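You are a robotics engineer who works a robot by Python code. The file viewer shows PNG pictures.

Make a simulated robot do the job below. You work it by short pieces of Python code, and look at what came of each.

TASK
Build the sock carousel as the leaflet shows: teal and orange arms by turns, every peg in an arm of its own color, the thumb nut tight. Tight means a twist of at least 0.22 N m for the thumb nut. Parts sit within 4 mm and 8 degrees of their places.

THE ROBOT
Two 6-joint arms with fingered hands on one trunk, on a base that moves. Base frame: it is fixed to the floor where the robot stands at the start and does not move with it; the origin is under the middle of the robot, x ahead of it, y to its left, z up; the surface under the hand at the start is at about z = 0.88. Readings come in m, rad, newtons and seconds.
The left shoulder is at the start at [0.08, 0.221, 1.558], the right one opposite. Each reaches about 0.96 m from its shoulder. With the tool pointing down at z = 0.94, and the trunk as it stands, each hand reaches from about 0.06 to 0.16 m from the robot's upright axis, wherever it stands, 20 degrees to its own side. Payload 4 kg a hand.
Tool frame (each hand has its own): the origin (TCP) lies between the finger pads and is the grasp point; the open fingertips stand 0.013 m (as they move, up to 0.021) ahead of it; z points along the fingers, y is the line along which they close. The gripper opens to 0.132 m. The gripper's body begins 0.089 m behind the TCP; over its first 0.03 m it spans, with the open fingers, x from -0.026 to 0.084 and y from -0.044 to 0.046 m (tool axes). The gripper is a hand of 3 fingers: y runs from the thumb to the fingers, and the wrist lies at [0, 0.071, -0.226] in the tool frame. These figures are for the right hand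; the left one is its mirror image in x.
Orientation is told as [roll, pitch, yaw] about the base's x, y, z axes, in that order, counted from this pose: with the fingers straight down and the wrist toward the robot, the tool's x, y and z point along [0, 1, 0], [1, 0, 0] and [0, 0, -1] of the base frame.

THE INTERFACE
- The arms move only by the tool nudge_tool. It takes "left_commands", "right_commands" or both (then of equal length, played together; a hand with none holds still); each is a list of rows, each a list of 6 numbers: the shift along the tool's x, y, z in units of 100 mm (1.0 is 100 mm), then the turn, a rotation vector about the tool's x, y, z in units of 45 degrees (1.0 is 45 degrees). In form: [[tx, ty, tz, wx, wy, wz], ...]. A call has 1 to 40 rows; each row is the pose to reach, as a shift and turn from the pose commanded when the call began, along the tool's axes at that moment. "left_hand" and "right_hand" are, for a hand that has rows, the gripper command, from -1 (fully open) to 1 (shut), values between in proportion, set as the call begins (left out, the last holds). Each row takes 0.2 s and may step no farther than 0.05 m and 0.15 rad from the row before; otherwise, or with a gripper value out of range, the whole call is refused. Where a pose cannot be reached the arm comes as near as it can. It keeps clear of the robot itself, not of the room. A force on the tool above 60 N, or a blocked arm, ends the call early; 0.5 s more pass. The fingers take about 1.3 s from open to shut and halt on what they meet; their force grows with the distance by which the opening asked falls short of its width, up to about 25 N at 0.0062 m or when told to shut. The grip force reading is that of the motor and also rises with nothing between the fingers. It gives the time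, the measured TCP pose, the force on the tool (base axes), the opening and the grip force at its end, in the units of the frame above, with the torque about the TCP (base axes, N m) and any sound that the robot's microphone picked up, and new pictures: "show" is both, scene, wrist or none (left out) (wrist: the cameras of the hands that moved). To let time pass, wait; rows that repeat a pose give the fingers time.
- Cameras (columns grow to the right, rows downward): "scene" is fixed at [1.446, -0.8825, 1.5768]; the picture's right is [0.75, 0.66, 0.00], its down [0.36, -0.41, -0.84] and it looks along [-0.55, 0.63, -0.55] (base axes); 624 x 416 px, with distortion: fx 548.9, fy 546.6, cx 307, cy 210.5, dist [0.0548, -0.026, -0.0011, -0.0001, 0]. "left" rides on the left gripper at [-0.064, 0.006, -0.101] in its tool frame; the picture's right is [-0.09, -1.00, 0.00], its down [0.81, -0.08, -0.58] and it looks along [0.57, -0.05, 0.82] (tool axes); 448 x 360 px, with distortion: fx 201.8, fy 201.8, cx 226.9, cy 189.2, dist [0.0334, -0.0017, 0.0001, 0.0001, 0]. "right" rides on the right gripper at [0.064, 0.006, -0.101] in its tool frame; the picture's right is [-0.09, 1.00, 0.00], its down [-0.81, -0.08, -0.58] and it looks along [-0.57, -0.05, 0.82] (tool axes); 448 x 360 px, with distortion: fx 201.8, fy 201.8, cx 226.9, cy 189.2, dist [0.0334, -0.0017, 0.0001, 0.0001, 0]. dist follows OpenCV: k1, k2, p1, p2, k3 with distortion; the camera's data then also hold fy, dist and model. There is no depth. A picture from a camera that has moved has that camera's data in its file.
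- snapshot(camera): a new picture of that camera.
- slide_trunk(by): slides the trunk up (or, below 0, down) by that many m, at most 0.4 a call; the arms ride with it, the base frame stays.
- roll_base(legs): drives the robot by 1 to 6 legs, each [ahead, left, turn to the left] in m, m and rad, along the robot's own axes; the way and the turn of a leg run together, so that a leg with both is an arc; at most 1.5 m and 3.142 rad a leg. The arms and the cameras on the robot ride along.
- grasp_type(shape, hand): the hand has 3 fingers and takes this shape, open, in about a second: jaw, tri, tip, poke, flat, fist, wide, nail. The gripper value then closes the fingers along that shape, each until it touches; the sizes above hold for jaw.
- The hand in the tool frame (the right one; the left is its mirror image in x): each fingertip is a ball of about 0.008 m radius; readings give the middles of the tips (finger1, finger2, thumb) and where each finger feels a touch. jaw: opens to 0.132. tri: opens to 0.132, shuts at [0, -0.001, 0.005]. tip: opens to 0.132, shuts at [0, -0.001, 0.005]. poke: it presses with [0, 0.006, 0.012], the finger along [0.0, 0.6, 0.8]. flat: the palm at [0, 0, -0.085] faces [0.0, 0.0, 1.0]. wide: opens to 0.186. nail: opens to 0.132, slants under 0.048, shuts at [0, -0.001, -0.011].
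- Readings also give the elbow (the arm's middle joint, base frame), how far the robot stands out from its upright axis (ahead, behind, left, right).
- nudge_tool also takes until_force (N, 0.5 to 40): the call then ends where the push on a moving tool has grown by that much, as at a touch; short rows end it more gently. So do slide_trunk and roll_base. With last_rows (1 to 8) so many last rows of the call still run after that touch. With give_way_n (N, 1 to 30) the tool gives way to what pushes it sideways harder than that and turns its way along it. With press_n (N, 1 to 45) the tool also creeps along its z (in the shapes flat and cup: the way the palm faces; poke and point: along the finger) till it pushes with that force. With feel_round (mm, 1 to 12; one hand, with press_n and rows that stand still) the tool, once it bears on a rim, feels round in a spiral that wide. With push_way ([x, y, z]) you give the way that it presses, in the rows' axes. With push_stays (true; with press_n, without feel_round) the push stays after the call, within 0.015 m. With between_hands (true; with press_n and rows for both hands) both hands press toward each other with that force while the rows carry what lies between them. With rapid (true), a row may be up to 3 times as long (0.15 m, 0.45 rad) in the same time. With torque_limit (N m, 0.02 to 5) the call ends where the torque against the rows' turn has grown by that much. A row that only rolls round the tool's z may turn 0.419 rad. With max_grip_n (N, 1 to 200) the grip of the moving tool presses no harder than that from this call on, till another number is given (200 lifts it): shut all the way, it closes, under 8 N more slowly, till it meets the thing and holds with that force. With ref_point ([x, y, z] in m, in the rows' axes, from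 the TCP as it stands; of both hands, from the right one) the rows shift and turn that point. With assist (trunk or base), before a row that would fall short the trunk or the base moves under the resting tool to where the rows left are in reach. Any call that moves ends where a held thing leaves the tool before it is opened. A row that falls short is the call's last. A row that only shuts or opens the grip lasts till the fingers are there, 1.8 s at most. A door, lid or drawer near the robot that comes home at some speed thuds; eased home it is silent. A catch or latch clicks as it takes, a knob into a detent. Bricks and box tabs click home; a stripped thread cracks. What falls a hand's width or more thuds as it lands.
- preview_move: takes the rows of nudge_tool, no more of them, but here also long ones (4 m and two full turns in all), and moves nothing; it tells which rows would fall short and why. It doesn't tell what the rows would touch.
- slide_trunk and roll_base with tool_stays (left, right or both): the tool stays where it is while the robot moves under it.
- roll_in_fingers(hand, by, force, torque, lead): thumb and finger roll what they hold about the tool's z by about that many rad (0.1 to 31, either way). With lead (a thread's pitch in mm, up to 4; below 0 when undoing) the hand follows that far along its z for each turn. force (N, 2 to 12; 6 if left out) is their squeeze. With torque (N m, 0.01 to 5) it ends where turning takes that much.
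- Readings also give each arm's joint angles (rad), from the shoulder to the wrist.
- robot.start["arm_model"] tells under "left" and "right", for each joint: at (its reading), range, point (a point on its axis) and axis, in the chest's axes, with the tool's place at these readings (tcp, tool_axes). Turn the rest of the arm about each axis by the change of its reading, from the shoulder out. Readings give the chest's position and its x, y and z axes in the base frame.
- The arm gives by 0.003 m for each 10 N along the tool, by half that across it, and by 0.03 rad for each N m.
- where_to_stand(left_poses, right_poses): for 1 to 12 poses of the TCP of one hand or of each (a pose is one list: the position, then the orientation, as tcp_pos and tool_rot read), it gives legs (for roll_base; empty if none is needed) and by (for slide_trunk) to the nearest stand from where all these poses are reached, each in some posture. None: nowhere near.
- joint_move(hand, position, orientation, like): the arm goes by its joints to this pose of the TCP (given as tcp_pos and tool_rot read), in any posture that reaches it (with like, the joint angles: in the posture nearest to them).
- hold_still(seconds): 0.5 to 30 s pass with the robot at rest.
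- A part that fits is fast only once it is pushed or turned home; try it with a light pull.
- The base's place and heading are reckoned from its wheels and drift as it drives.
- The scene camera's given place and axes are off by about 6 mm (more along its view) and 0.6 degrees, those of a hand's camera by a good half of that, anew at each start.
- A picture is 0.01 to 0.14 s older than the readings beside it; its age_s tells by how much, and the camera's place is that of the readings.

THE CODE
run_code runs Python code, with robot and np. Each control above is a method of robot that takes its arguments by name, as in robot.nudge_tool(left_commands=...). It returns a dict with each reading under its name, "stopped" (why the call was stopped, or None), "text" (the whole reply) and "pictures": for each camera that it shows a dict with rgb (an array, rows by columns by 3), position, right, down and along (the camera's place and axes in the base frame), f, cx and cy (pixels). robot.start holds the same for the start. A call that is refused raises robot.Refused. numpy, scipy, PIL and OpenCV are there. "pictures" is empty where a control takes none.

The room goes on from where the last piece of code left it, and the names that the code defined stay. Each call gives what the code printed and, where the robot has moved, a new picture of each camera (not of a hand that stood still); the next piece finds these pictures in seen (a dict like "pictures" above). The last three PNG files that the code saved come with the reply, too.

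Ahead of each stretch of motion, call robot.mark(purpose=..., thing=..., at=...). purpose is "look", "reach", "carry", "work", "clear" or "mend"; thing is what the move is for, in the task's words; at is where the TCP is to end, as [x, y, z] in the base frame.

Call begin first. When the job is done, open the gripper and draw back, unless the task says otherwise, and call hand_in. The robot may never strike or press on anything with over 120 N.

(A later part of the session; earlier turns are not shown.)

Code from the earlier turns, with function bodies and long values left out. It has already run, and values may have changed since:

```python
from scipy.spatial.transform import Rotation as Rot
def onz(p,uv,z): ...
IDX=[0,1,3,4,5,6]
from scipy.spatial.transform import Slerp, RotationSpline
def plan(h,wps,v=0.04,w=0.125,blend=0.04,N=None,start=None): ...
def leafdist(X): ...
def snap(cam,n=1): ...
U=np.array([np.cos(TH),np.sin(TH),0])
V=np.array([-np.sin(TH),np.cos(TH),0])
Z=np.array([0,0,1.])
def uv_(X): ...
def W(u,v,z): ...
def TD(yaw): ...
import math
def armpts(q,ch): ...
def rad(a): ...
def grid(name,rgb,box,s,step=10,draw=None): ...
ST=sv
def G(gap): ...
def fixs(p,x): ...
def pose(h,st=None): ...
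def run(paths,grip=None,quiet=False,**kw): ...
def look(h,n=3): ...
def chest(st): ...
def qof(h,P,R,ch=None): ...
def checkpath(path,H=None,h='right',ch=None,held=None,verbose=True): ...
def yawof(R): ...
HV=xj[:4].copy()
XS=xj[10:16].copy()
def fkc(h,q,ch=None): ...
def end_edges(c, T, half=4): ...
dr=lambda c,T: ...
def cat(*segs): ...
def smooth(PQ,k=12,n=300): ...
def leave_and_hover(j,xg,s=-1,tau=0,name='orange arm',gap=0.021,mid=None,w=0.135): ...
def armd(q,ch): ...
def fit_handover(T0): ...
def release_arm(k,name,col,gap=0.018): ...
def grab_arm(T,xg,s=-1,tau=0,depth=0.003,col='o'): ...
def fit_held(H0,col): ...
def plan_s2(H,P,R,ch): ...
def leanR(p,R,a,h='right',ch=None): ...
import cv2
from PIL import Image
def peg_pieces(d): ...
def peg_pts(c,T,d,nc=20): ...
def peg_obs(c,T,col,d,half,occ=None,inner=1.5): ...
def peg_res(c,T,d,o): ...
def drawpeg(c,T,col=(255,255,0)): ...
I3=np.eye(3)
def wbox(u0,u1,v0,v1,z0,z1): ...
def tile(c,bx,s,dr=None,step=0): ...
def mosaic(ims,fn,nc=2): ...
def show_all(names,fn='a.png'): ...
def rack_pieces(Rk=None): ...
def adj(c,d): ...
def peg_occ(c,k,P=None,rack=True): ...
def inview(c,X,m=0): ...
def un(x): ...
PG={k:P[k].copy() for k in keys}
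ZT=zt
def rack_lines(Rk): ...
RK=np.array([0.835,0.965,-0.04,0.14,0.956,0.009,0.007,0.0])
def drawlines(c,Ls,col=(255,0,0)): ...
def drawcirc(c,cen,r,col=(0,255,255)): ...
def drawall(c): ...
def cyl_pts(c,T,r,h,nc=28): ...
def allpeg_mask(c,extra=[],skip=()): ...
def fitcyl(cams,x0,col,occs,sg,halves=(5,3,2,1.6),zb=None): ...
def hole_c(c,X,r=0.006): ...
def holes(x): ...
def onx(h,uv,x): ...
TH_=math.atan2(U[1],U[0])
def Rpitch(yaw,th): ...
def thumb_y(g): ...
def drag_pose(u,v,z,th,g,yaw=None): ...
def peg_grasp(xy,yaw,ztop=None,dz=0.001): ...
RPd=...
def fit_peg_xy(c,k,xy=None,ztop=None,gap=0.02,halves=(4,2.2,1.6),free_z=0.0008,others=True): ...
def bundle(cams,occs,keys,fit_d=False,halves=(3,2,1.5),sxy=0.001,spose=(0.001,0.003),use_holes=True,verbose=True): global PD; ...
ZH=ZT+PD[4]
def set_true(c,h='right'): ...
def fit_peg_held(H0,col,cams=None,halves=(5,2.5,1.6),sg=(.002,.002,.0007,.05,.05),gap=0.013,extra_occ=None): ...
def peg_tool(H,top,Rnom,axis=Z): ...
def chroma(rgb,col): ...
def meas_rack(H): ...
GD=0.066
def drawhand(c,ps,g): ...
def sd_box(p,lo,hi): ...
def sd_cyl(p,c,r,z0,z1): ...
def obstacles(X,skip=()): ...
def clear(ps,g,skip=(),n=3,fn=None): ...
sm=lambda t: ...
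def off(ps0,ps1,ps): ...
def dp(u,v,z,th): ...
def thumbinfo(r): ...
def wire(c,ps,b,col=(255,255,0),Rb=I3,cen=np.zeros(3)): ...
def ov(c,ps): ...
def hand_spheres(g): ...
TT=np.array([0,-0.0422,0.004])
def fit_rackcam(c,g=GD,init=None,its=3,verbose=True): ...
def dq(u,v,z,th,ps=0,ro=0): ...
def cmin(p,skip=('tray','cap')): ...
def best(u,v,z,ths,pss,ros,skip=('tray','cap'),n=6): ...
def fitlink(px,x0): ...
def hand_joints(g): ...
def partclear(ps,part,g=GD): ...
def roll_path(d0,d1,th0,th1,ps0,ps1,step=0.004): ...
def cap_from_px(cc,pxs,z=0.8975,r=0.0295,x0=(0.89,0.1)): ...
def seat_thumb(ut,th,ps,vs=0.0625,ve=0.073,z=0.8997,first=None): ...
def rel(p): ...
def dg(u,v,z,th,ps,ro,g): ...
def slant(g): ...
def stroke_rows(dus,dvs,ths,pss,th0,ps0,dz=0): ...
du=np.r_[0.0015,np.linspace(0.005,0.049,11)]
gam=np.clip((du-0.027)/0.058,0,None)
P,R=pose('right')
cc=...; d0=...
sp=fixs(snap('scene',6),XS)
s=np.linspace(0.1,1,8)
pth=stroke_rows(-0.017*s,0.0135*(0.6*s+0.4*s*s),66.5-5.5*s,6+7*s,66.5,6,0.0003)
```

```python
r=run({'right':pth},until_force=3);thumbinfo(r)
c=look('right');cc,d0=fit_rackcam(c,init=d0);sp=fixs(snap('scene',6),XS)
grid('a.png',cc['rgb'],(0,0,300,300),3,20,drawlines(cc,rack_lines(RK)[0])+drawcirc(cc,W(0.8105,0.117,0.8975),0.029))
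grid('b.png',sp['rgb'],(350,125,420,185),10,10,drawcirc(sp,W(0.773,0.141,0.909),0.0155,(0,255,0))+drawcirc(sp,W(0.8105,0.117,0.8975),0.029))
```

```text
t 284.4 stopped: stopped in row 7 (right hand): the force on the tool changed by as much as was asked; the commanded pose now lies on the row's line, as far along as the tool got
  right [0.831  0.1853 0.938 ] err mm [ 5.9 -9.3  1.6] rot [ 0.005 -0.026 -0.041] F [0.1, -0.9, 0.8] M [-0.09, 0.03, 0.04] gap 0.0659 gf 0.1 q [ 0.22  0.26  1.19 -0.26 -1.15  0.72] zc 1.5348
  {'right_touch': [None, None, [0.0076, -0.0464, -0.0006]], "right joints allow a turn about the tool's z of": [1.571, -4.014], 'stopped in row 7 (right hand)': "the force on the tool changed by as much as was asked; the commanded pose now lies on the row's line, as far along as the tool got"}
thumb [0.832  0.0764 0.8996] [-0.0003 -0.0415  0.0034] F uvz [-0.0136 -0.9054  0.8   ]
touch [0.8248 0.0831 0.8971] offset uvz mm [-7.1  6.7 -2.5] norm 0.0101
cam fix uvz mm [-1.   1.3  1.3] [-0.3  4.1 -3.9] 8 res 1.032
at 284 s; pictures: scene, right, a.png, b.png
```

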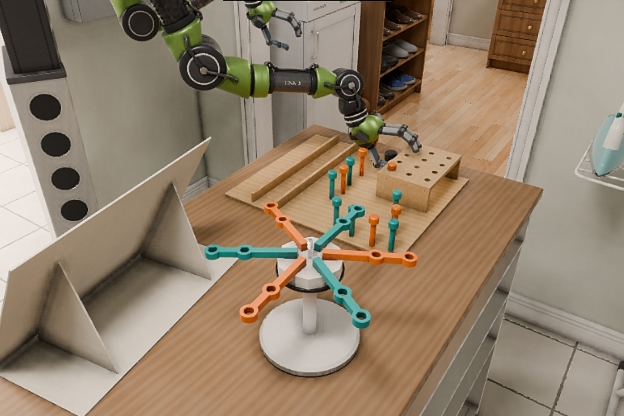

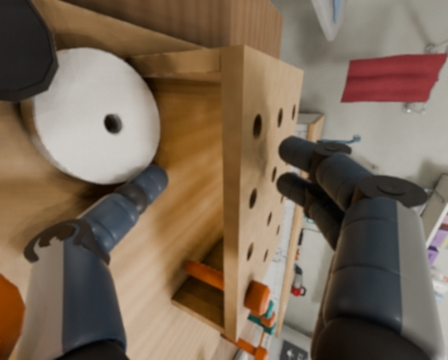

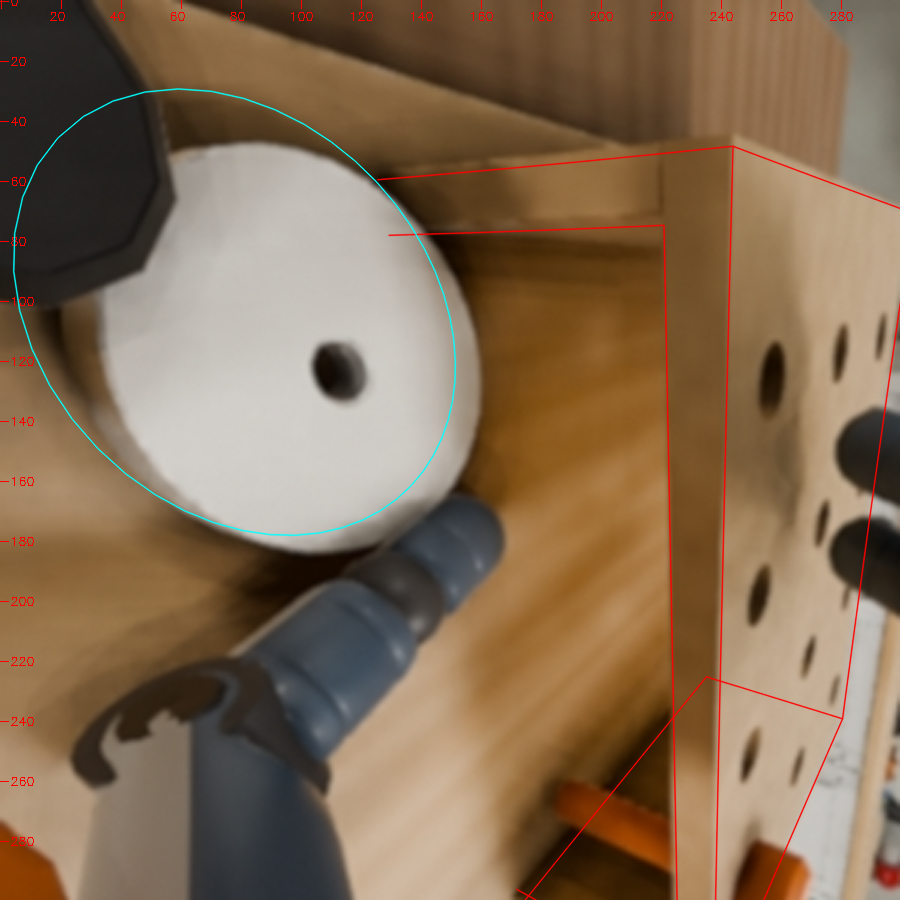

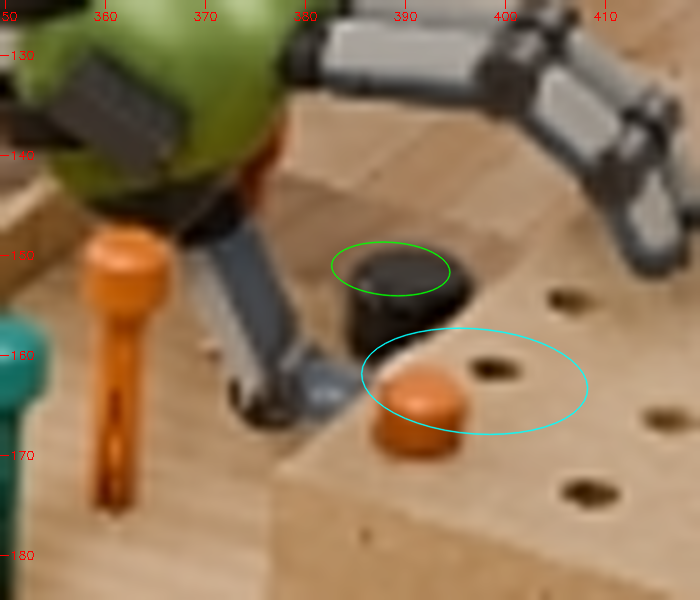

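```python
print('cap centre now',uv_(onz(cc,(112.5,123.5),0.8975)))
P,R=pose('right');th0=np.degrees(math.acos(-R[2,2]));ps0=np.degrees(math.atan2(R[:,2]@V,R[:,2]@U));print(th0,ps0)
s=np.linspace(0.1,1,7)
pth=stroke_rows(-0.0145*s,0.0045*s,th0-4*s,ps0+2*s,th0,ps0,0)
print([clear(p,GD,skip=('cap','tray','nut'),n=1)[0] for p in pth],clear((pth[-1][0]+V*0.006,pth[-1][1]),GD,skip=('cap','tray','nut')))
if min(cmin(p,('cap','tray','nut')) for p in pth)>3:
    r=run({'right':pth},press_n=2.5,push_way=[float(v) for v in R.T@V]);thumbinfo(r)
    c=look('right');cc,d0=fit_rackcam(c,init=d0);sp=fixs(snap('scene',6),XS)
    grid('a.png',cc['rgb'],(0,0,300,300),3,20,drawlines(cc,rack_lines(RK)[0])+drawcirc(cc,W(0.8115,0.115,0.8975),0.029))
```

```text
cap centre now [0.8152 0.1123 0.8975]
62.590135939418836 10.3519893753703
[(8.3, 'plate', 'f12'), (7.9, 'plate', 'f12'), (7.5, 'plate', 'f12'), (7.0, 'plate', 'f12'), (6.6, 'plate', 'f12'), (6.1, 'plate', 'f12'), (5.7, 'plate', 'f12')] [(4.9, 'o3', 'palm'), (5.7, 'plate', 'f12'), (21.7, 'wall', 'f1nail')]
t 286.4 stopped: None
  right [0.8172 0.195  0.9368] err mm [-1.2  5.7 -0. ] rot [-0.001  0.002  0.008] F [-0.4, -0.3, -0.5] M [-0.01, 0.02, -0.01] gap 0.0655 gf 0.1 q [ 0.21  0.27  1.21 -0.2  -1.22  0.66] zc 1.5348
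  {"right joints allow a turn about the tool's z of": [1.745, -4.014]}
thumb [0.817  0.0865 0.8996] [-0.0003 -0.0415  0.0034] F uvz [-0.4344 -0.2475 -0.5   ]
cam fix uvz mm [-2.9 -0.   2.7] [4.3 2.1 3.6] 6 res 0.756
at 286 s; pictures: scene, right, a.png
```

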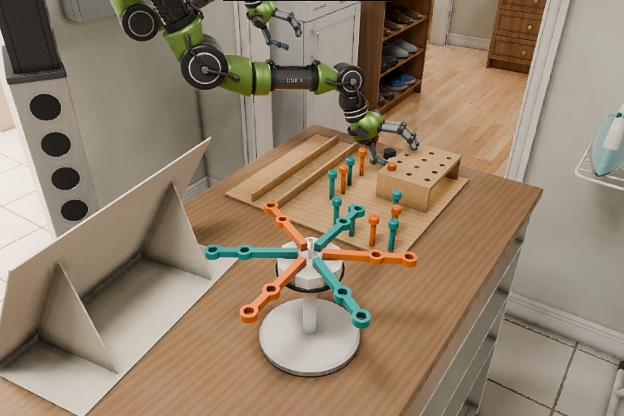

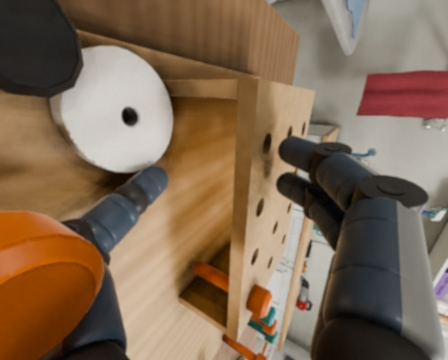

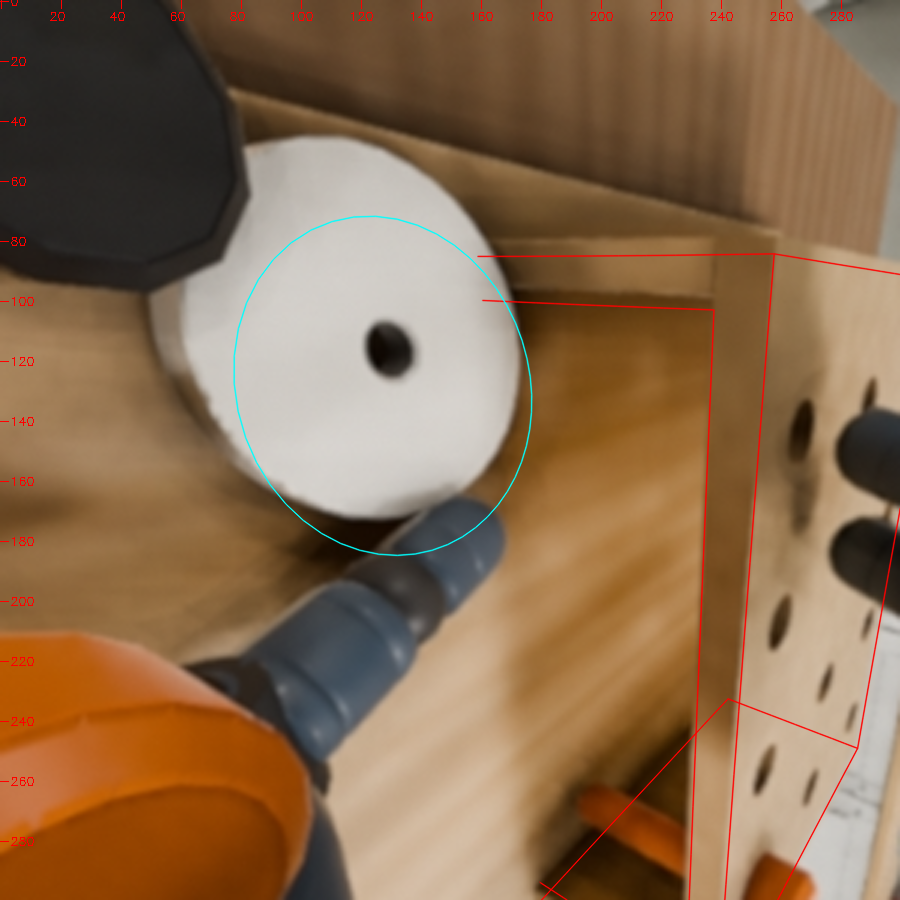

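```python
names=['pose','run','after','prev','plan','carry','dense','sample','checkpath','qof','chz','leanR','TD','Rpitch','dq','hand_spheres','clear','cmin','close_here','G','snap','look','fix','fixs','tcp_pic','toolcam','onz','fproj','grid','tile','mosaic','cap_from_px','fitcyl','cyl_pts','drawcirc','drawhand','peg_grasp','peg_tool','fit_peg_held','fit_peg_xy','slotT','W','uv_']
sc=fixs(snap('scene',6),XS); c=look('right',4)
Image.fromarray(cv2.resize(sc['rgb'],None,fx=2,fy=2,interpolation=cv2.INTER_CUBIC)).save('/tmp/s.png')
Image.fromarray(cv2.resize(c['rgb'],None,fx=2.5,fy=2.5,interpolation=cv2.INTER_CUBIC)).save('/tmp/r.png')
```

```text
at 286 s; pictures: s.png, r.png
```

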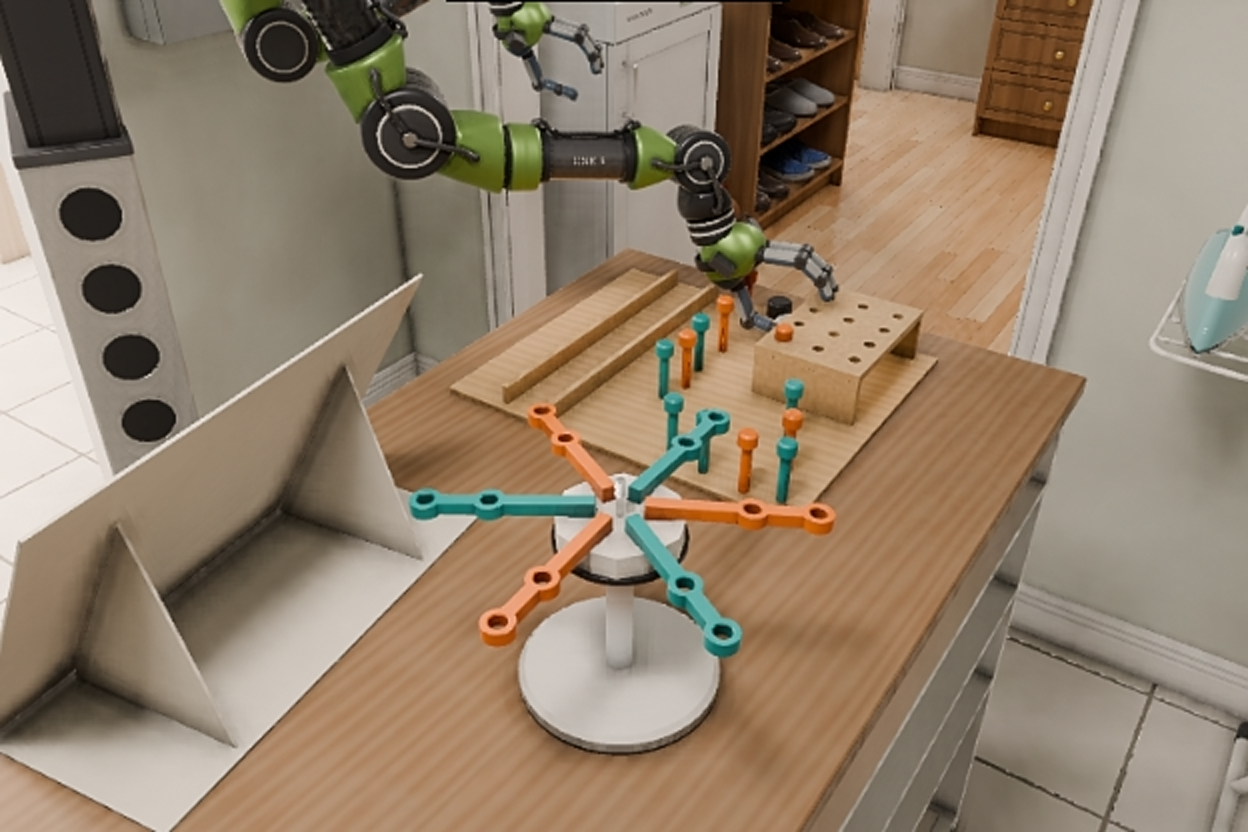

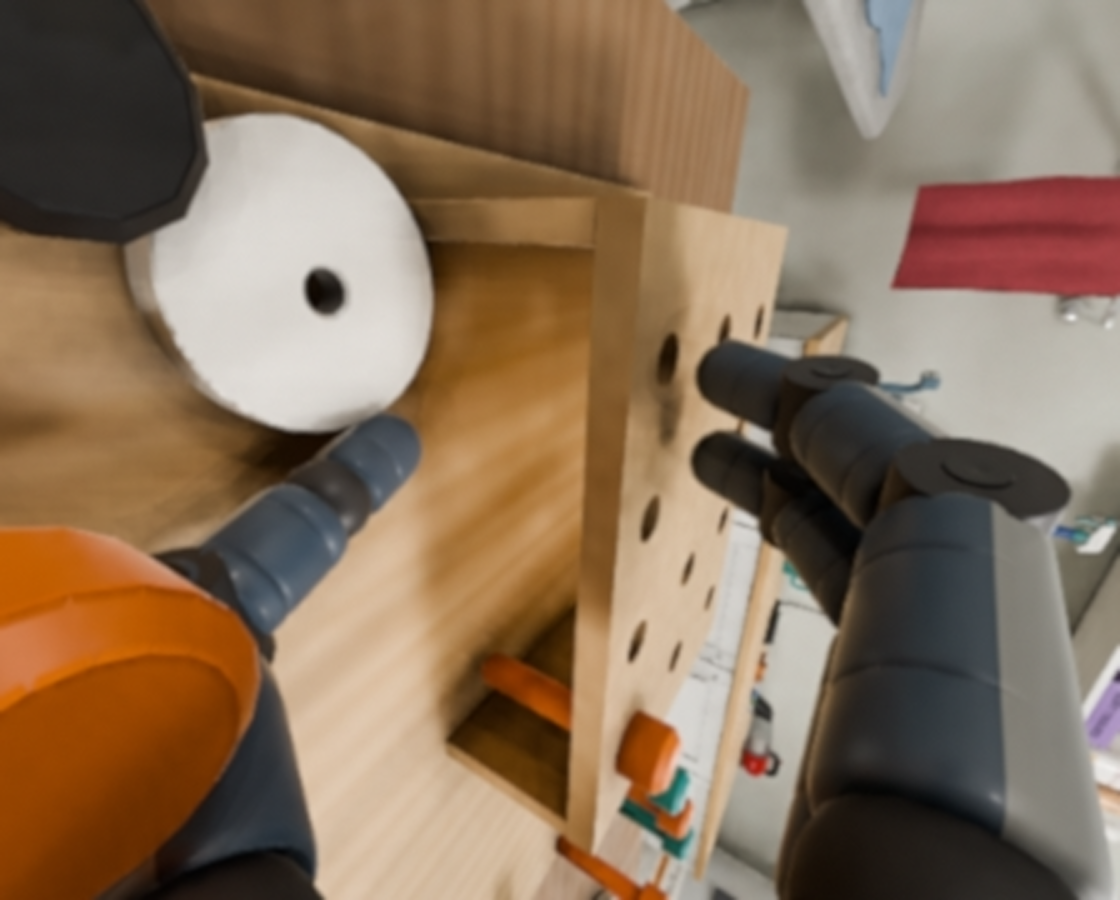

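```python
c=look('right',4)
cc,d0=fit_rackcam(c,init=d0)
print('cap hole',uv_(onz(cc,(129.5,116.2),0.8975)))
capuv=cap_from_px(cc,[(173,118),(168,90),(150,64),(120,48),(100,46),(62,105),(68,130),(90,160),(120,171),(148,163)],r=0.029,x0=(0.805,0.125))
CAP=np.r_[W(*capuv,0)[:2],0.029,0.007]
nuv=cap_from_px(cc,[(77,35),(76,60),(68,77),(48,87),(22,86),(3,77),(65,10)],z=0.910,r=0.0150,x0=(0.772,0.143))
NUT=np.r_[W(*nuv,0)[:2],0.0155,0.019]
grid('/tmp/r.png',cc['rgb'],(0,0,448,360),2.5,20,drawall(cc)+drawpeg(cc,(np.r_[PG['o3'],ZH],I3)))
print(clear(pose('right'),GD,n=6))
```

```text
cam fix uvz mm [-2.8 -0.1  2.7] [4.5 2.1 3.7] 6 res 0.756
cap hole [0.808  0.1239 0.8975]
cap uv [0.8086 0.1244] [ 0.7  1.4  0.6 -0.4 -0.1  0.1  0.6  1.4  0.7 -1.1]
cap uv [0.7701 0.15  ] [ 0.4 -0.6 -0.3  0.2  0.6 -0.   0.5]
[(-3.2, 'tray', 'thumbnail'), (0.5, 'cap', 'thumb2'), (5.6, 'plate', 'f12'), (5.8, 'o3', 'palm'), (21.6, 'wall', 'f1nail'), (22.2, 'o2', 'box')]
at 286 s; pictures: r.png
```

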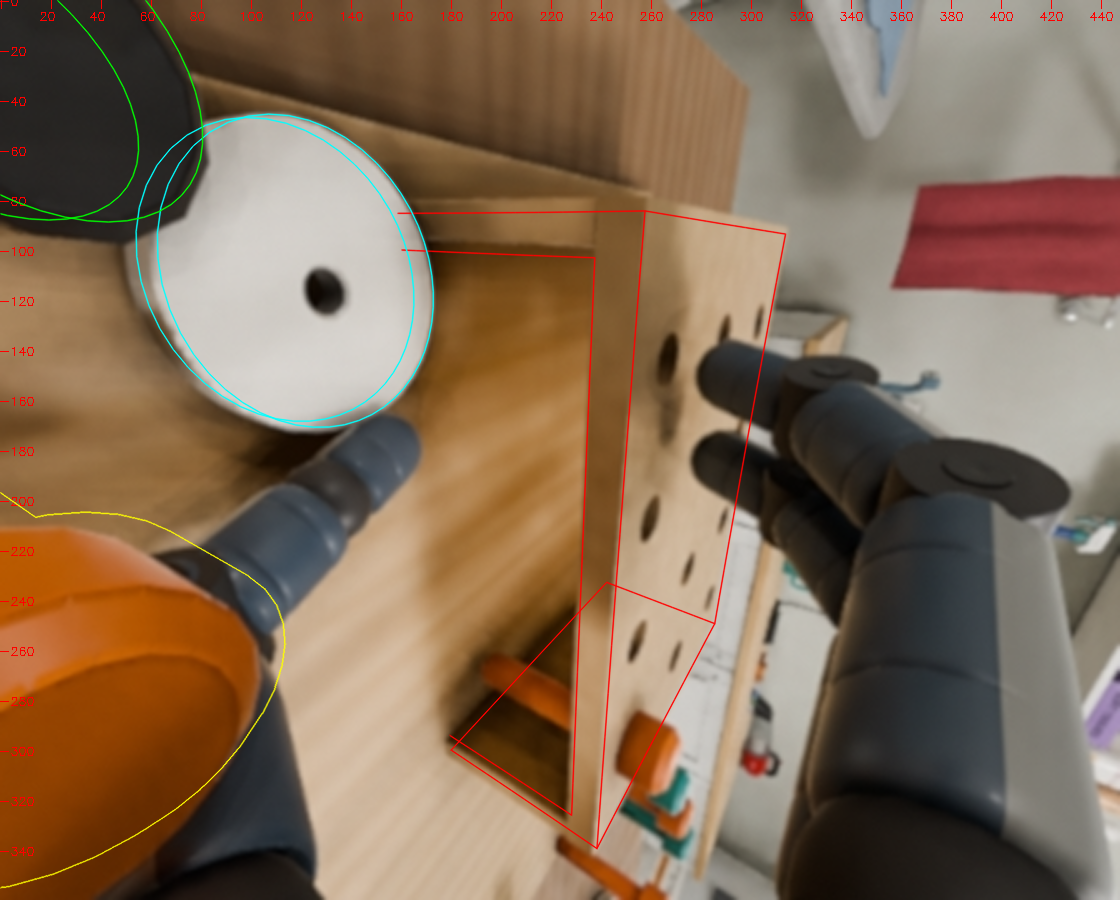

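```python
print([uv_(onz(cc,q,ZT)) for q in [(80,30),(120,40),(160,51),(200,62),(240,73)]])
CAP=np.r_[W(0.8082,0.1242,0)[:2],0.0295,0.007]
P0,R0_=pose('right');print(uv_(P0),np.degrees(yawof(R0_)))
yawc=TH_-np.pi/2
Rg=TD(yawc)
for g in (0.058,0.066,0.08):
    S,lab=hand_spheres(g);zz=S[:,2]+S[:,3];print(g,[(l,round(float(z),4)) for l,z in zip(lab,zz) if z>0.0115])
    for du in (0,-0.002,-0.004):
        print('  ',du,clear((W(0.8082+du,0.1242,ZT+0.0135),Rg),g,skip=('tray',),n=5))
hov=(W(0.806,0.1242,0.945),Rg)
w1=(P0+W(0,-0.007,0.022),R0_);w2=(P0+W(0,-0.012,0.085),R0_)
mid=(W(0.806,0.11,1.04),Rot.from_matrix([R0_,Rg]).mean(weights=[0.35,0.65]).as_matrix())
w3=(W(0.806,0.1242,1.0),Rg)
path=plan('right',[w1,w2,mid,w3,hov],v=0.035,w=0.125,blend=0.018)
checkpath(path)
for p in path:print(uv_(p[0]),clear(p,GD,skip=('tray',),n=3),clear(p,0.08,skip=('tray',),n=1))
```

```text
[array([0.7969, 0.1572, 0.8911]), array([0.8143, 0.1575, 0.8911]), array([0.8388, 0.1574, 0.8911]), array([0.8755, 0.157 , 0.8911]), array([0.9363, 0.1562, 0.8911])]
[0.8352 0.0911 0.9368] 20.127731810275534
0.058 [('thumb2', 0.0133), ('thumbnail', 0.0146), ('thumbnail', 0.0146), ('f12', 0.0127), ('f1nail', 0.0141), ('f1nail', 0.0141), ('f1nail', 0.0119), ('f1nail', 0.0119), ('f22', 0.0127), ('f2nail', 0.0141), ('f2nail', 0.0141), ('f2nail', 0.0119), ('f2nail', 0.0119)]
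   0 [(0.3, 'cap', 'thumb2'), (2.5, 'plate', 'f10'), (15.7, 'nut', 'thumb2'), (25.7, 'wall', 'thumb2'), (32.7, 'o3', 'f20')]
   -0.002 [(0.3, 'cap', 'thumb2'), (4.5, 'plate', 'f10'), (13.8, 'nut', 'thumb2'), (27.3, 'wall', 'thumb2'), (30.9, 'o3', 'f20')]
   -0.004 [(0.5, 'cap', 'thumb2'), (6.5, 'plate', 'f10'), (11.9, 'nut', 'thumb2'), (28.9, 'wall', 'thumb2'), (29.1, 'o3', 'f20')]
0.066 [('thumb2', 0.0133), ('thumbnail', 0.0146), ('thumbnail', 0.0146), ('f12', 0.0127), ('f1nail', 0.0141), ('f1nail', 0.0141), ('f1nail', 0.0117), ('f1nail', 0.0117), ('f22', 0.0127), ('f2nail', 0.0141), ('f2nail', 0.0141), ('f2nail', 0.0117), ('f2nail', 0.0117)]
   0 [(2.5, 'plate', 'f10'), (4.2, 'cap', 'thumb2'), (17.1, 'nut', 'thumb2'), (28.5, 'wall', 'thumb2'), (33.1, 'o3', 'f20')]
   -0.002 [(4.2, 'cap', 'thumb2'), (4.5, 'plate', 'f10'), (15.3, 'nut', 'thumb2'), (29.9, 'wall', 'thumb2'), (31.3, 'o3', 'f20')]
   -0.004 [(4.4, 'cap', 'thumb2'), (6.5, 'plate', 'f10'), (13.5, 'nut', 'thumb2'), (29.5, 'o3', 'f20'), (31.4, 'wall', 'thumb2')]
0.08 [('thumb2', 0.0133), ('thumbnail', 0.0144), ('thumbnail', 0.0144), ('f12', 0.0127), ('f1nail', 0.014), ('f1nail', 0.014), ('f22', 0.0127), ('f2nail', 0.014), ('f2nail', 0.014)]
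   0 [(2.5, 'plate', 'f10'), (11.1, 'cap', 'thumb2'), (20.4, 'nut', 'thumb2'), (33.3, 'o3', 'f20'), (33.7, 'wall', 'thumb2')]
   -0.002 [(4.5, 'plate', 'f10'), (11.2, 'cap', 'thumb2'), (18.7, 'nut', 'thumb2'), (31.5, 'o3', 'f20'), (35.0, 'wall', 'thumb2')]
   -0.004 [(6.5, 'plate', 'f10'), (11.3, 'cap', 'thumb2'), (17.1, 'nut', 'thumb2'), (29.7, 'o3', 'f20'), (36.3, 'wall', 'thumb2')]
rows 22 margin 0.41 D 0.670 leaf(hand) 0.459 leaf(arm) 0.297 elbowz 1.13 dq 0.11 q end [ 0.38  0.53  0.97  0.6  -1.1   2.08]
[0.8352 0.0872 0.9497] [(8.0, 'cap', 'thumbnail'), (14.8, 'o3', 'thumb0'), (18.5, 'plate', 'f12')] [(5.8, 'cap', 'thumb2')]
[0.8352 0.0827 0.9764] [(9.7, 'plate', 'thumb2'), (19.7, 'o3', 'thumb0'), (26.2, 'o2', 'thumb0')] [(15.6, 'plate', 'thumb2')]
[0.8352 0.08   1.0102] [(12.6, 'plate', 'thumbnail'), (30.0, 'o3', 'thumb0'), (32.0, 'o2', 'thumb0')] [(13.0, 'plate', 'thumbnail')]
[0.833  0.0814 1.0231] [(26.1, 'plate', 'thumbnail'), (34.5, 'o3', 'thumb1'), (47.7, 'o2', 'thumb1')] [(24.0, 'plate', 'thumbnail')]
[0.8306 0.084  1.0247] [(30.8, 'plate', 'thumbnail'), (33.4, 'o3', 'thumb1'), (53.0, 'wall', 'thumbnail')] [(29.9, 'plate', 'thumbnail')]
[0.8281 0.0866 1.0262] [(34.5, 'o3', 'thumb1'), (35.8, 'plate', 'thumbnail'), (52.2, 'wall', 'thumbnail')] [(30.8, 'o3', 'thumb1')]
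[0.8256 0.0893 1.0278] [(37.0, 'o3', 'thumb1'), (40.8, 'plate', 'thumbnail'), (52.5, 'wall', 'thumbnail')] [(32.6, 'o3', 'thumb1')]
[0.8231 0.0919 1.0293] [(40.3, 'o3', 'thumb1'), (45.3, 'plate', 'thumbnail'), (53.8, 'wall', 'thumbnail')] [(35.8, 'o3', 'thumb2')]
[0.8207 0.0945 1.0308] [(44.3, 'o3', 'thumb2'), (49.6, 'plate', 'thumbnail'), (56.0, 'wall', 'thumbnail')] [(38.8, 'o3', 'thumbnail')]
[0.8182 0.0971 1.0324] [(46.7, 'o3', 'thumbnail'), (53.7, 'plate', 'thumbnail'), (58.9, 'wall', 'thumbnail')] [(41.7, 'o3', 'thumbnail')]
[0.8157 0.0997 1.0339] [(50.1, 'o3', 'thumbnail'), (57.6, 'plate', 'thumbnail'), (62.3, 'wall', 'thumbnail')] [(46.5, 'o3', 'thumbnail')]
[0.8132 0.1023 1.0355] [(54.7, 'o3', 'thumbnail'), (61.3, 'plate', 'thumbnail'), (66.0, 'wall', 'thumbnail')] [(52.7, 'o3', 'thumbnail')]
[0.8108 0.105  1.037 ] [(59.8, 'o3', 'thumbnail'), (64.9, 'plate', 'thumbnail'), (69.7, 'wall', 'thumbnail')] [(58.1, 'o3', 'thumbnail')]
[0.8083 0.1076 1.0386] [(64.5, 'o3', 'thumbnail'), (68.4, 'plate', 'thumbnail'), (73.3, 'wall', 'thumbnail')] [(64.1, 'o3', 'thumbnail')]
[0.8062 0.1103 1.0386] [(68.8, 'o3', 'thumbnail'), (70.7, 'plate', 'thumbnail'), (75.6, 'wall', 'thumbnail')] [(69.7, 'o3', 'thumbnail')]
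[0.806  0.1133 1.0308] [(65.5, 'plate', 'thumbnail'), (69.2, 'o3', 'thumbnail'), (70.3, 'wall', 'thumbnail')] [(67.8, 'plate', 'thumbnail')]
[0.806  0.1163 1.0221] [(59.4, 'plate', 'f1nail'), (64.5, 'wall', 'thumbnail'), (70.2, 'o3', 'thumb2')] [(60.3, 'plate', 'f1nail')]
[0.806  0.1194 1.0135] [(48.4, 'plate', 'f1nail'), (58.9, 'wall', 'thumbnail'), (61.4, 'o3', 'f2nail')] [(48.9, 'plate', 'f1nail')]
[0.806  0.1225 1.0049] [(37.8, 'plate', 'f1nail'), (50.3, 'o3', 'f2nail'), (53.7, 'wall', 'thumbnail')] [(38.0, 'plate', 'f1nail')]
[0.806  0.1242 0.9789] [(15.1, 'plate', 'f1nail'), (36.0, 'o3', 'f22'), (37.2, 'wall', 'thumb2')] [(15.1, 'plate', 'f1nail')]
[0.806  0.1242 0.9563] [(8.3, 'plate', 'f12'), (30.1, 'wall', 'thumb2'), (34.8, 'o3', 'f22')] [(8.3, 'plate', 'f12')]
[0.806  0.1242 0.945 ] [(7.3, 'plate', 'f12'), (28.8, 'nut', 'thumbnail'), (30.1, 'wall', 'thumb2')] [(7.4, 'plate', 'f12')]
at 286 s; pictures: none, as the robot has not moved
```

```python
w1=(P0+W(-0.001,-0.007,0.022),R0_);w2=(P0+W(-0.005,-0.011,0.085),R0_)
hov=(W(0.8055,0.1242,0.94),Rg)
path=plan('right',[w1,w2,mid,w3,hov],v=0.025,w=0.125,blend=0.018)
print(min(clear(p,GD,skip=('tray',),n=1) for p in path),checkpath(path))
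robot.mark(purpose='reach',thing='cap',at=[float(x) for x in W(0.8055,0.1242,0.905)])
r=run({'right':path})
c=look('right',4)
sc=fixs(snap('scene',4),XS)
grid('/tmp/r.png',c['rgb'],(0,0,448,360),2.5,20,drawall(c)+drawpeg(c,(np.r_[PG['o3'],ZH],I3)))
```

```text
rows 24 margin 0.41 D 0.672 leaf(hand) 0.458 leaf(arm) 0.296 elbowz 1.12 dq 0.11 q end [ 0.38  0.54  0.95  0.6  -1.09  2.07]
[(5.9, 'cap', 'thumb2')] True
t 291.8 stopped: None
  right [0.7839 0.2228 0.9385] err mm [ 0.4 -1.4 -1.5] rot [-0.    -0.005 -0.001] F [1.0, 0.0, -0.1] M [-0.01, 0.0, 0.0] gap 0.0657 gf 0.0 q [ 0.38  0.53  0.97  0.6  -1.09  2.07] zc 1.5348
  {"right joints allow a turn about the tool's z of": [0.698, -0.873]}
at 292 s; pictures: scene, right, r.png
```

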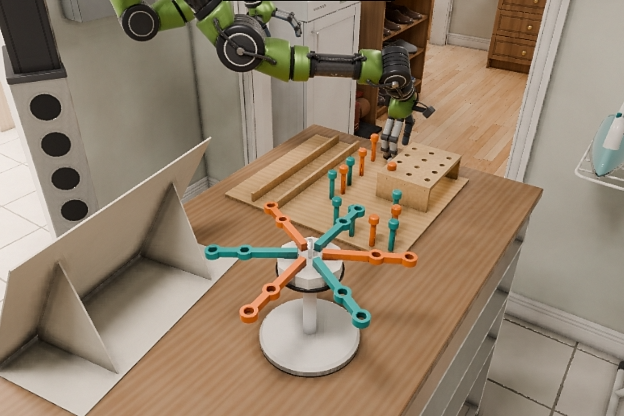

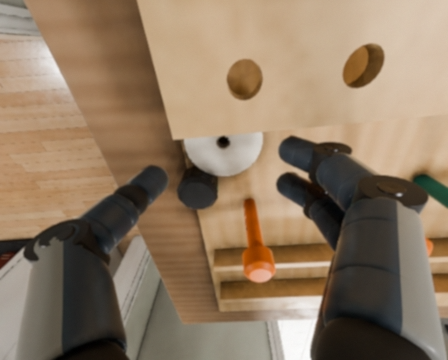

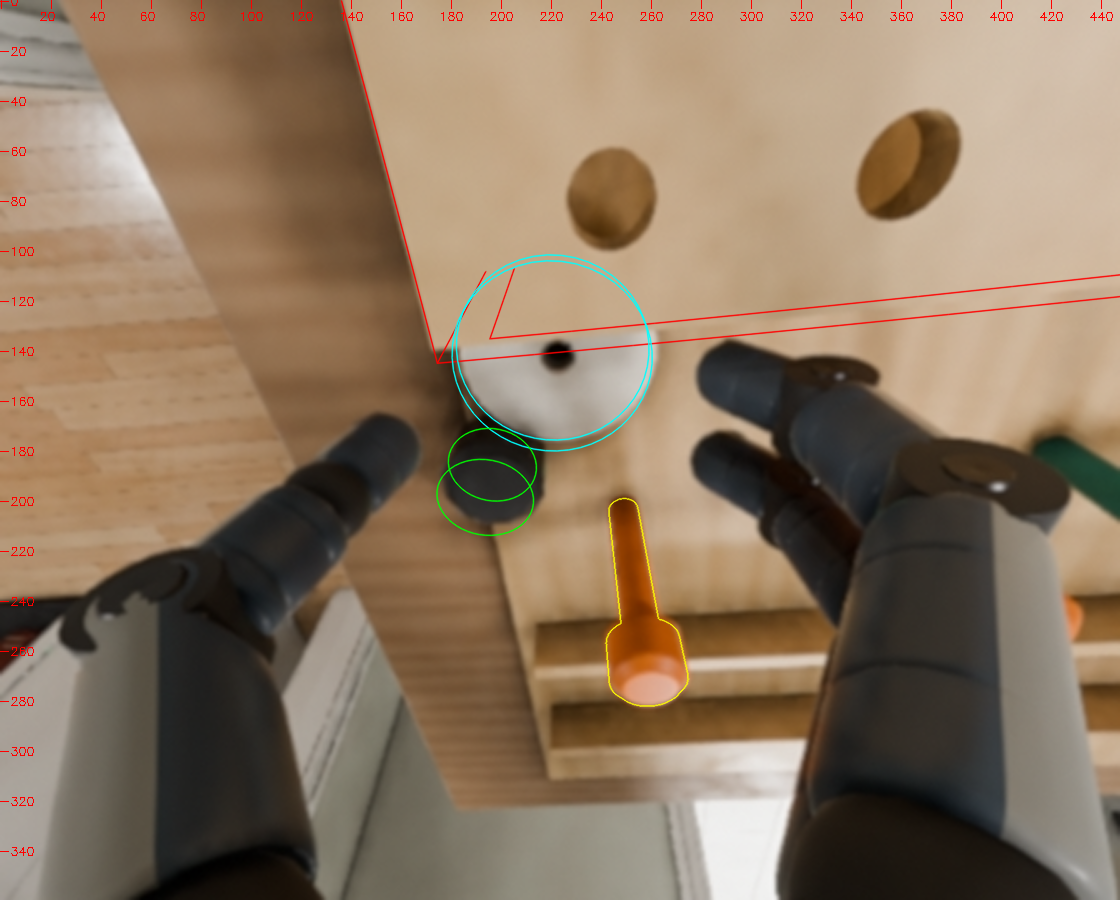

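```python
c=look('right',8)
print('hole',uv_(onz(c,(222.5,142),0.8975)))
g_=c.copy();g_['rgb']=(255*(c['rgb']/255.)**0.6).astype(np.uint8)
grid('/tmp/r.png',g_['rgb'],(165,120,285,220),9,10)
for q in [(183.5,141),(262.5,140),(222,175.5),(250,166),(200,168)]:print(q,uv_(onz(c,q,0.8975)))
```

```text
hole [0.8111 0.1224 0.8975]
(183.5, 141) [0.8146 0.1508 0.8975]
(262.5, 140) [0.8098 0.0931 0.8975]
(222, 175.5) [0.7826 0.1259 0.8975]
(250, 166) [0.7892 0.1028 0.8975]
(200, 168) [0.7912 0.1426 0.8975]
at 292 s; pictures: r.png
```

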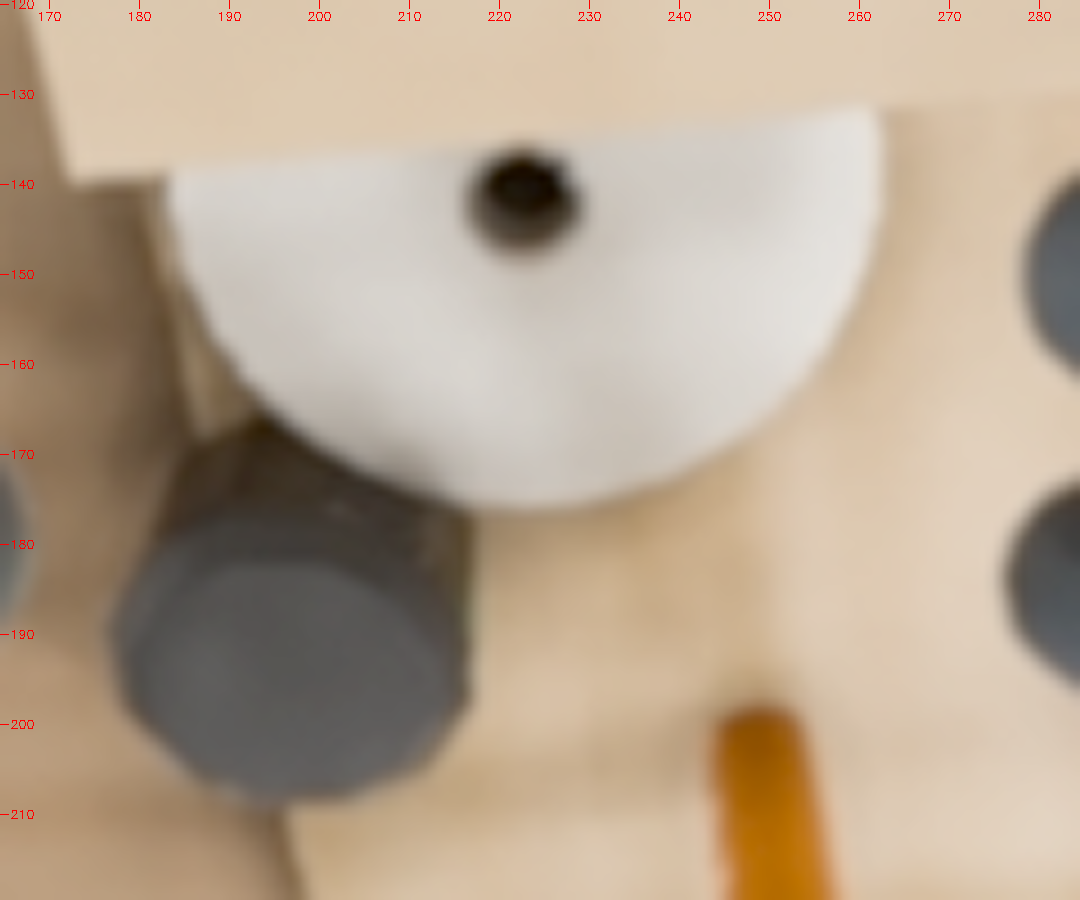

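```python
CAP=np.r_[W(0.811,0.1222,0)[:2],0.029,0.008];NUT=np.r_[W(0.7735,0.1445,0)[:2],0.017,0.021]
Pg=W(0.8085,0.1218,ZT+0.0125)
print(clear((Pg,Rg),0.074,skip=('tray',),n=4))
path=plan('right',[(Pg+Z*0.012,Rg)],v=0.012)+[(Pg+Z*dz,Rg) for dz in (0.008,0.004,0.002,0,-0.002)]
r=run({'right':path},grip={'right':G(0.074)},until_force=2.5)
print(uv_(pose('right')[0]),r['right_touch'],r['right_fingertips'])
```

```text
[(2.2, 'plate', 'f10'), (8.2, 'cap', 'thumb2'), (16.3, 'nut', 'thumb2'), (29.4, 'wall', 'thumb2')]
t 294.2 stopped: None
  right [0.7867 0.2239 0.902 ] err mm [-0.2  1.7  0.4] rot [0.005 0.003 0.002] F [0.9, -0.4, 0.9] M [-0.02, -0.01, 0.02] gap 0.0732 gf 0.1 q [ 0.38  0.58  0.77  0.66 -0.98  1.96] zc 1.5348
  {"right joints allow a turn about the tool's z of": [0.698, -0.349]}
Traceback (most recent call last):
  File "code173", line 7, in <module>
    print(uv_(pose('right')[0]),r['right_touch'],r['right_fingertips'])
                                ~^^^^^^^^^^^^^^^
KeyError: 'right_touch'
at 294 s; pictures: scene, right
```

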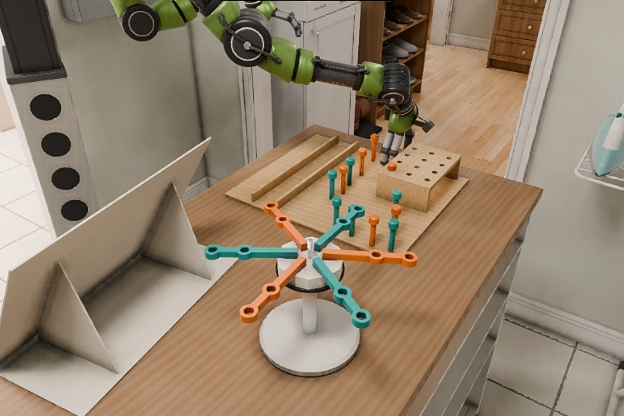

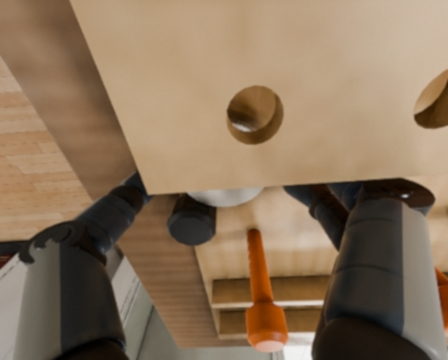

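```python
print(r['right_fingertips'])
r=run({'right':[pose('right')]*3},press_n=2.5)
print(r.get('right_touch'))
r=run({'right':[pose('right')]*2},grip={'right':1},max_grip_n=10,press_n=2)
print(uv_(pose('right')[0]),r.get('right_touch'),r['right_fingertips'])
```

```text
[[0.0123, 0.0439, 0.0051], [-0.0118, 0.0459, 0.0059], [0.0, -0.0463, 0.0041]]
t 295.4 stopped: None
  right [0.7859 0.2243 0.9024] err mm [-0.8  0.4  0.4] rot [-0.004 -0.002 -0.002] F [0.5, 0.9, 2.8] M [-0.14, -0.04, -0.03] gap 0.0733 gf 0.1 q [ 0.38  0.58  0.77  0.66 -0.98  1.97] zc 1.5348
  {'left_mean force': [0.15, 0.0, 0.41], 'right_mean force': [-0.43, 0.11, 2.3], 'right_touch': [[0.012, 0.046, 0.0134], [-0.0112, 0.0478, 0.0141], None], "right joints allow a turn about the tool's z of": [0.698, -0.349]}
[[0.012, 0.046, 0.0134], [-0.0112, 0.0478, 0.0141], None]
t 297.2 stopped: None
  right [0.7859 0.2239 0.9026] err mm [ 0.  -0.4  0.2] rot [0.002 0.002 0.   ] F [-1.2, -1.0, 1.9] M [-0.07, 0.01, 0.0] gap 0.051 gf 10.2 q [ 0.38  0.58  0.77  0.66 -0.98  1.96] zc 1.5348
  {'left_mean force': [0.18, 0.47, 0.19], 'right_mean force': [0.2, -0.76, 1.34], 'right_touch': [[0.01, 0.032, 0.0084], [-0.01, 0.0298, 0.0059], [-0.0003, -0.0259, 0.0064]], "right joints allow a turn about the tool's z of": [0.698, -0.349]}
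[0.8078 0.1237 0.9026] [[0.01, 0.032, 0.0084], [-0.01, 0.0298, 0.0059], [-0.0003, -0.0259, 0.0064]] [[0.0121, 0.0356, 0.0048], [-0.0117, 0.0349, 0.0049], [0.0, -0.032, 0.0037]]
at 297 s; pictures: scene, right
```

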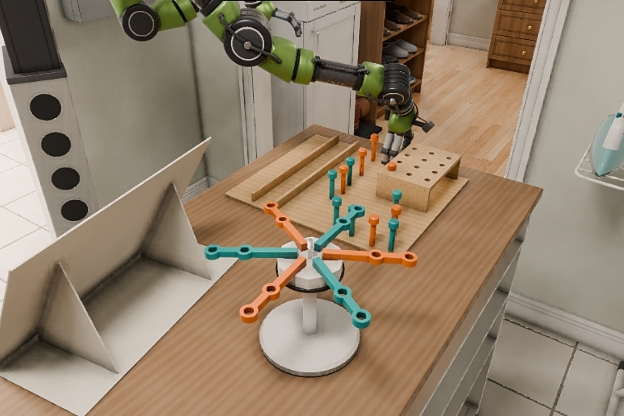

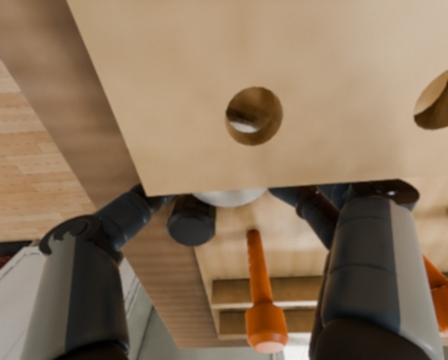

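```python
for yw in range(-200,-70,10):
    o=[]
    for z in (1.125,1.085):
        q,D=qof('right',np.r_[HV[:2],z],TD(np.radians(yw)))
        o.append(None if q is None else (q[IDX].round(2).tolist(),round(float(D),3),round(float(leafdist(armpts(q,chest(ST)))),3)))
    print(yw,o)
print(np.degrees(HV[3]))
```

```text
-200 [([1.38, 0.56, 1.46, -0.1, -1.33, -3.0], 0.585, 0.124), ([1.38, 0.52, 1.39, -0.1, -1.23, -2.99], 0.599, 0.115)]
-190 [([1.4, 0.56, 1.46, 0.03, -1.32, 3.1], 0.585, 0.123), ([1.4, 0.52, 1.4, 0.03, -1.22, 3.09], 0.599, 0.115)]
-180 [([1.42, 0.56, 1.45, 0.16, -1.34, 2.92], 0.586, 0.124), ([1.42, 0.53, 1.39, 0.17, -1.24, 2.9], 0.6, 0.115)]
-170 [([1.44, 0.57, 1.44, 0.29, -1.37, 2.74], 0.59, 0.125), ([1.44, 0.54, 1.37, 0.29, -1.27, 2.71], 0.604, 0.116)]
-160 [([1.46, 0.59, 1.41, 0.4, -1.41, 2.57], 0.596, 0.128), ([1.46, 0.56, 1.34, 0.41, -1.32, 2.53], 0.61, 0.118)]
-150 [([1.48, 0.61, 1.37, 0.5, -1.47, 2.4], 0.604, 0.131), ([1.48, 0.58, 1.3, 0.5, -1.39, 2.35], 0.618, 0.121)]
-140 [([1.49, 0.64, 1.32, 0.58, -1.54, 2.24], 0.614, 0.136), ([1.49, 0.61, 1.25, 0.58, -1.46, 2.19], 0.627, 0.125)]
-130 [([1.5, 0.67, 1.26, 0.64, -1.62, 2.09], 0.624, 0.141), ([1.5, 0.64, 1.19, 0.64, -1.54, 2.03], 0.637, 0.13)]
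-120 [([1.51, 0.71, 1.2, 0.69, -1.7, 1.93], 0.635, 0.148), ([1.51, 0.68, 1.12, 0.69, -1.63, 1.87], 0.648, 0.137)]
-110 [([1.51, 0.74, 1.13, 0.72, -1.79, 1.78], 0.647, 0.155), ([1.51, 0.72, 1.04, 0.71, -1.71, 1.72], 0.66, 0.146)]
-100 [([1.51, 0.79, 1.05, 0.73, -1.87, 1.63], 0.659, 0.164), ([1.51, 0.77, 0.96, 0.71, -1.79, 1.56], 0.671, 0.156)]
-90 [([1.5, 0.83, 0.97, 0.72, -1.95, 1.47], 0.67, 0.175), ([1.5, 0.82, 0.87, 0.69, -1.87, 1.4], 0.682, 0.169)]
-80 [([1.5, 0.88, 0.88, 0.69, -2.03, 1.31], 0.681, 0.187), ([1.5, 0.87, 0.77, 0.66, -1.94, 1.23], 0.693, 0.183)]
37.84244334259964
at 297 s; pictures: none, as the robot has not moved
```

```python
P0,R0_=pose('right');Rh=TD(HV[3]-np.radians(150))
a1=(P0+W(0,-0.002,0.010),R0_);a2=(P0+W(-0.001,-0.004,0.024),R0_);a3=(P0+W(-0.012,-0.006,0.040),R0_);a4=(P0+W(-0.014,-0.008,0.075),R0_)
lift=plan('right',[a1,a2,a3,a4],v=0.009,blend=0.004)
capH=np.array([0.0007,0.003,0.006])
goal=(np.r_[HV[:2],1.112]-Rh@capH,Rh)
def mixR(a,b,t):return Slerp([0,1],Rot.from_matrix([a,b]))([t]).as_matrix()[0]
wps=[(W(0.80,0.10,1.04),mixR(R0_,Rh,0.1)),(W(0.87,-0.18,1.15),mixR(R0_,Rh,0.55)),(goal[0]+Z*0.03+0.03*rad(np.radians(110)),Rh),goal]
rest=plan('right',wps,v=0.04,blend=0.03,start=lift[-1])
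path=lift+rest;print(len(lift),len(path));checkpath(path)
for p in path[:len(lift)+5]:
    cp=p[0]+p[1]@capH;print(uv_(cp),clear(p,0.051,skip=('tray','cap'),n=1))
print([uv_(p[0]).round(3).tolist() for p in path[-14:]])
```

```text
11 31
rows 31 margin 0.14 D 0.693 leaf(hand) 0.181 leaf(arm) 0.131 elbowz 1.13 dq 0.12 q end [ 1.5   0.73  1.13  0.71 -1.76  1.81]
[0.8085 0.12   0.8999] [(2.8, 'plate', 'f10')]
[0.8084 0.1187 0.9066] [(3.2, 'plate', 'f11')]
[0.8079 0.1175 0.9151] [(4.4, 'plate', 'f11')]
[0.8057 0.1164 0.9231] [(7.1, 'plate', 'f11')]
[0.8009 0.1155 0.9302] [(11.6, 'nut', 'thumbnail')]
[0.7967 0.1147 0.9375] [(17.0, 'plate', 'f11')]
[0.7959 0.1142 0.946 ] [(18.6, 'plate', 'f12')]
[0.7954 0.1137 0.9545] [(19.9, 'plate', 'f12')]
[0.795  0.1132 0.963 ] [(21.7, 'plate', 'f12')]
[0.7946 0.1129 0.9687] [(24.0, 'plate', 'f12')]
[0.7945 0.1127 0.9716] [(25.4, 'plate', 'f1nail')]
[0.7959 0.1089 0.9867] [(32.5, 'plate', 'f1nail')]
[0.7991 0.1002 1.0167] [(56.7, 'plate', 'f1nail')]
[0.8064 0.0734 1.0431] [(76.9, 'o2', 'f2nail')]
[0.8152 0.0378 1.0572] [(83.8, 'parko4', 'f1nail')]
[0.824  0.0023 1.0712] [(94.4, 'parko4', 'f1nail')]
[[0.842, -0.066, 1.105], [0.85, -0.101, 1.119], [0.859, -0.137, 1.133], [0.868, -0.173, 1.146], [0.878, -0.211, 1.15], [0.888, -0.248, 1.15], [0.899, -0.286, 1.149], [0.909, -0.324, 1.149], [0.919, -0.362, 1.149], [0.929, -0.4, 1.148], [0.939, -0.438, 1.148], [0.949, -0.475, 1.142], [0.954, -0.496, 1.127], [0.956, -0.505, 1.118]]
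at 297 s; pictures: none, as the robot has not moved
```

```python
path=lift[:-2]+rest
robot.mark(purpose='carry',thing='cap',at=[float(x) for x in goal[0]-Z*0.028])
r=run({'right':path})
print(r.get('right_touch'),r['right_fingertips'])
c=look('right',6);sc=fixs(snap('scene',6),XS)
grid('/tmp/r.png',c['rgb'],(100,60,360,300),4,20)
grid('/tmp/s.png',sc['rgb'],(250,190,370,300),8,10)
```

```text
t 303.1 stopped: stopped in row 28 (right hand): the held thing left the tool; the commanded pose is now the measured one
  right [ 0.9808 -0.3     1.1453] err mm [-31.1  81.1  27.3] rot [-0.     0.005  0.041] F [-0.8, 0.0, -0.1] M [-0.02, -0.03, 0.01] gap 0.0269 gf 0.0 q [ 1.39  0.61  1.44  0.73 -1.85  1.99] zc 1.5352
  {"right joints allow a turn about the tool's z of": [1.047, -0.175], 'heard': 'thud', 'stopped in row 28 (right hand)': 'the held thing left the tool; the commanded pose is now the measured one'}
None [[0.0118, 0.0224, 0.0054], [-0.0119, 0.0209, 0.0047], [-0.0001, -0.0193, 0.0029]]
at 304 s; pictures: scene, right, r.png, s.png
```

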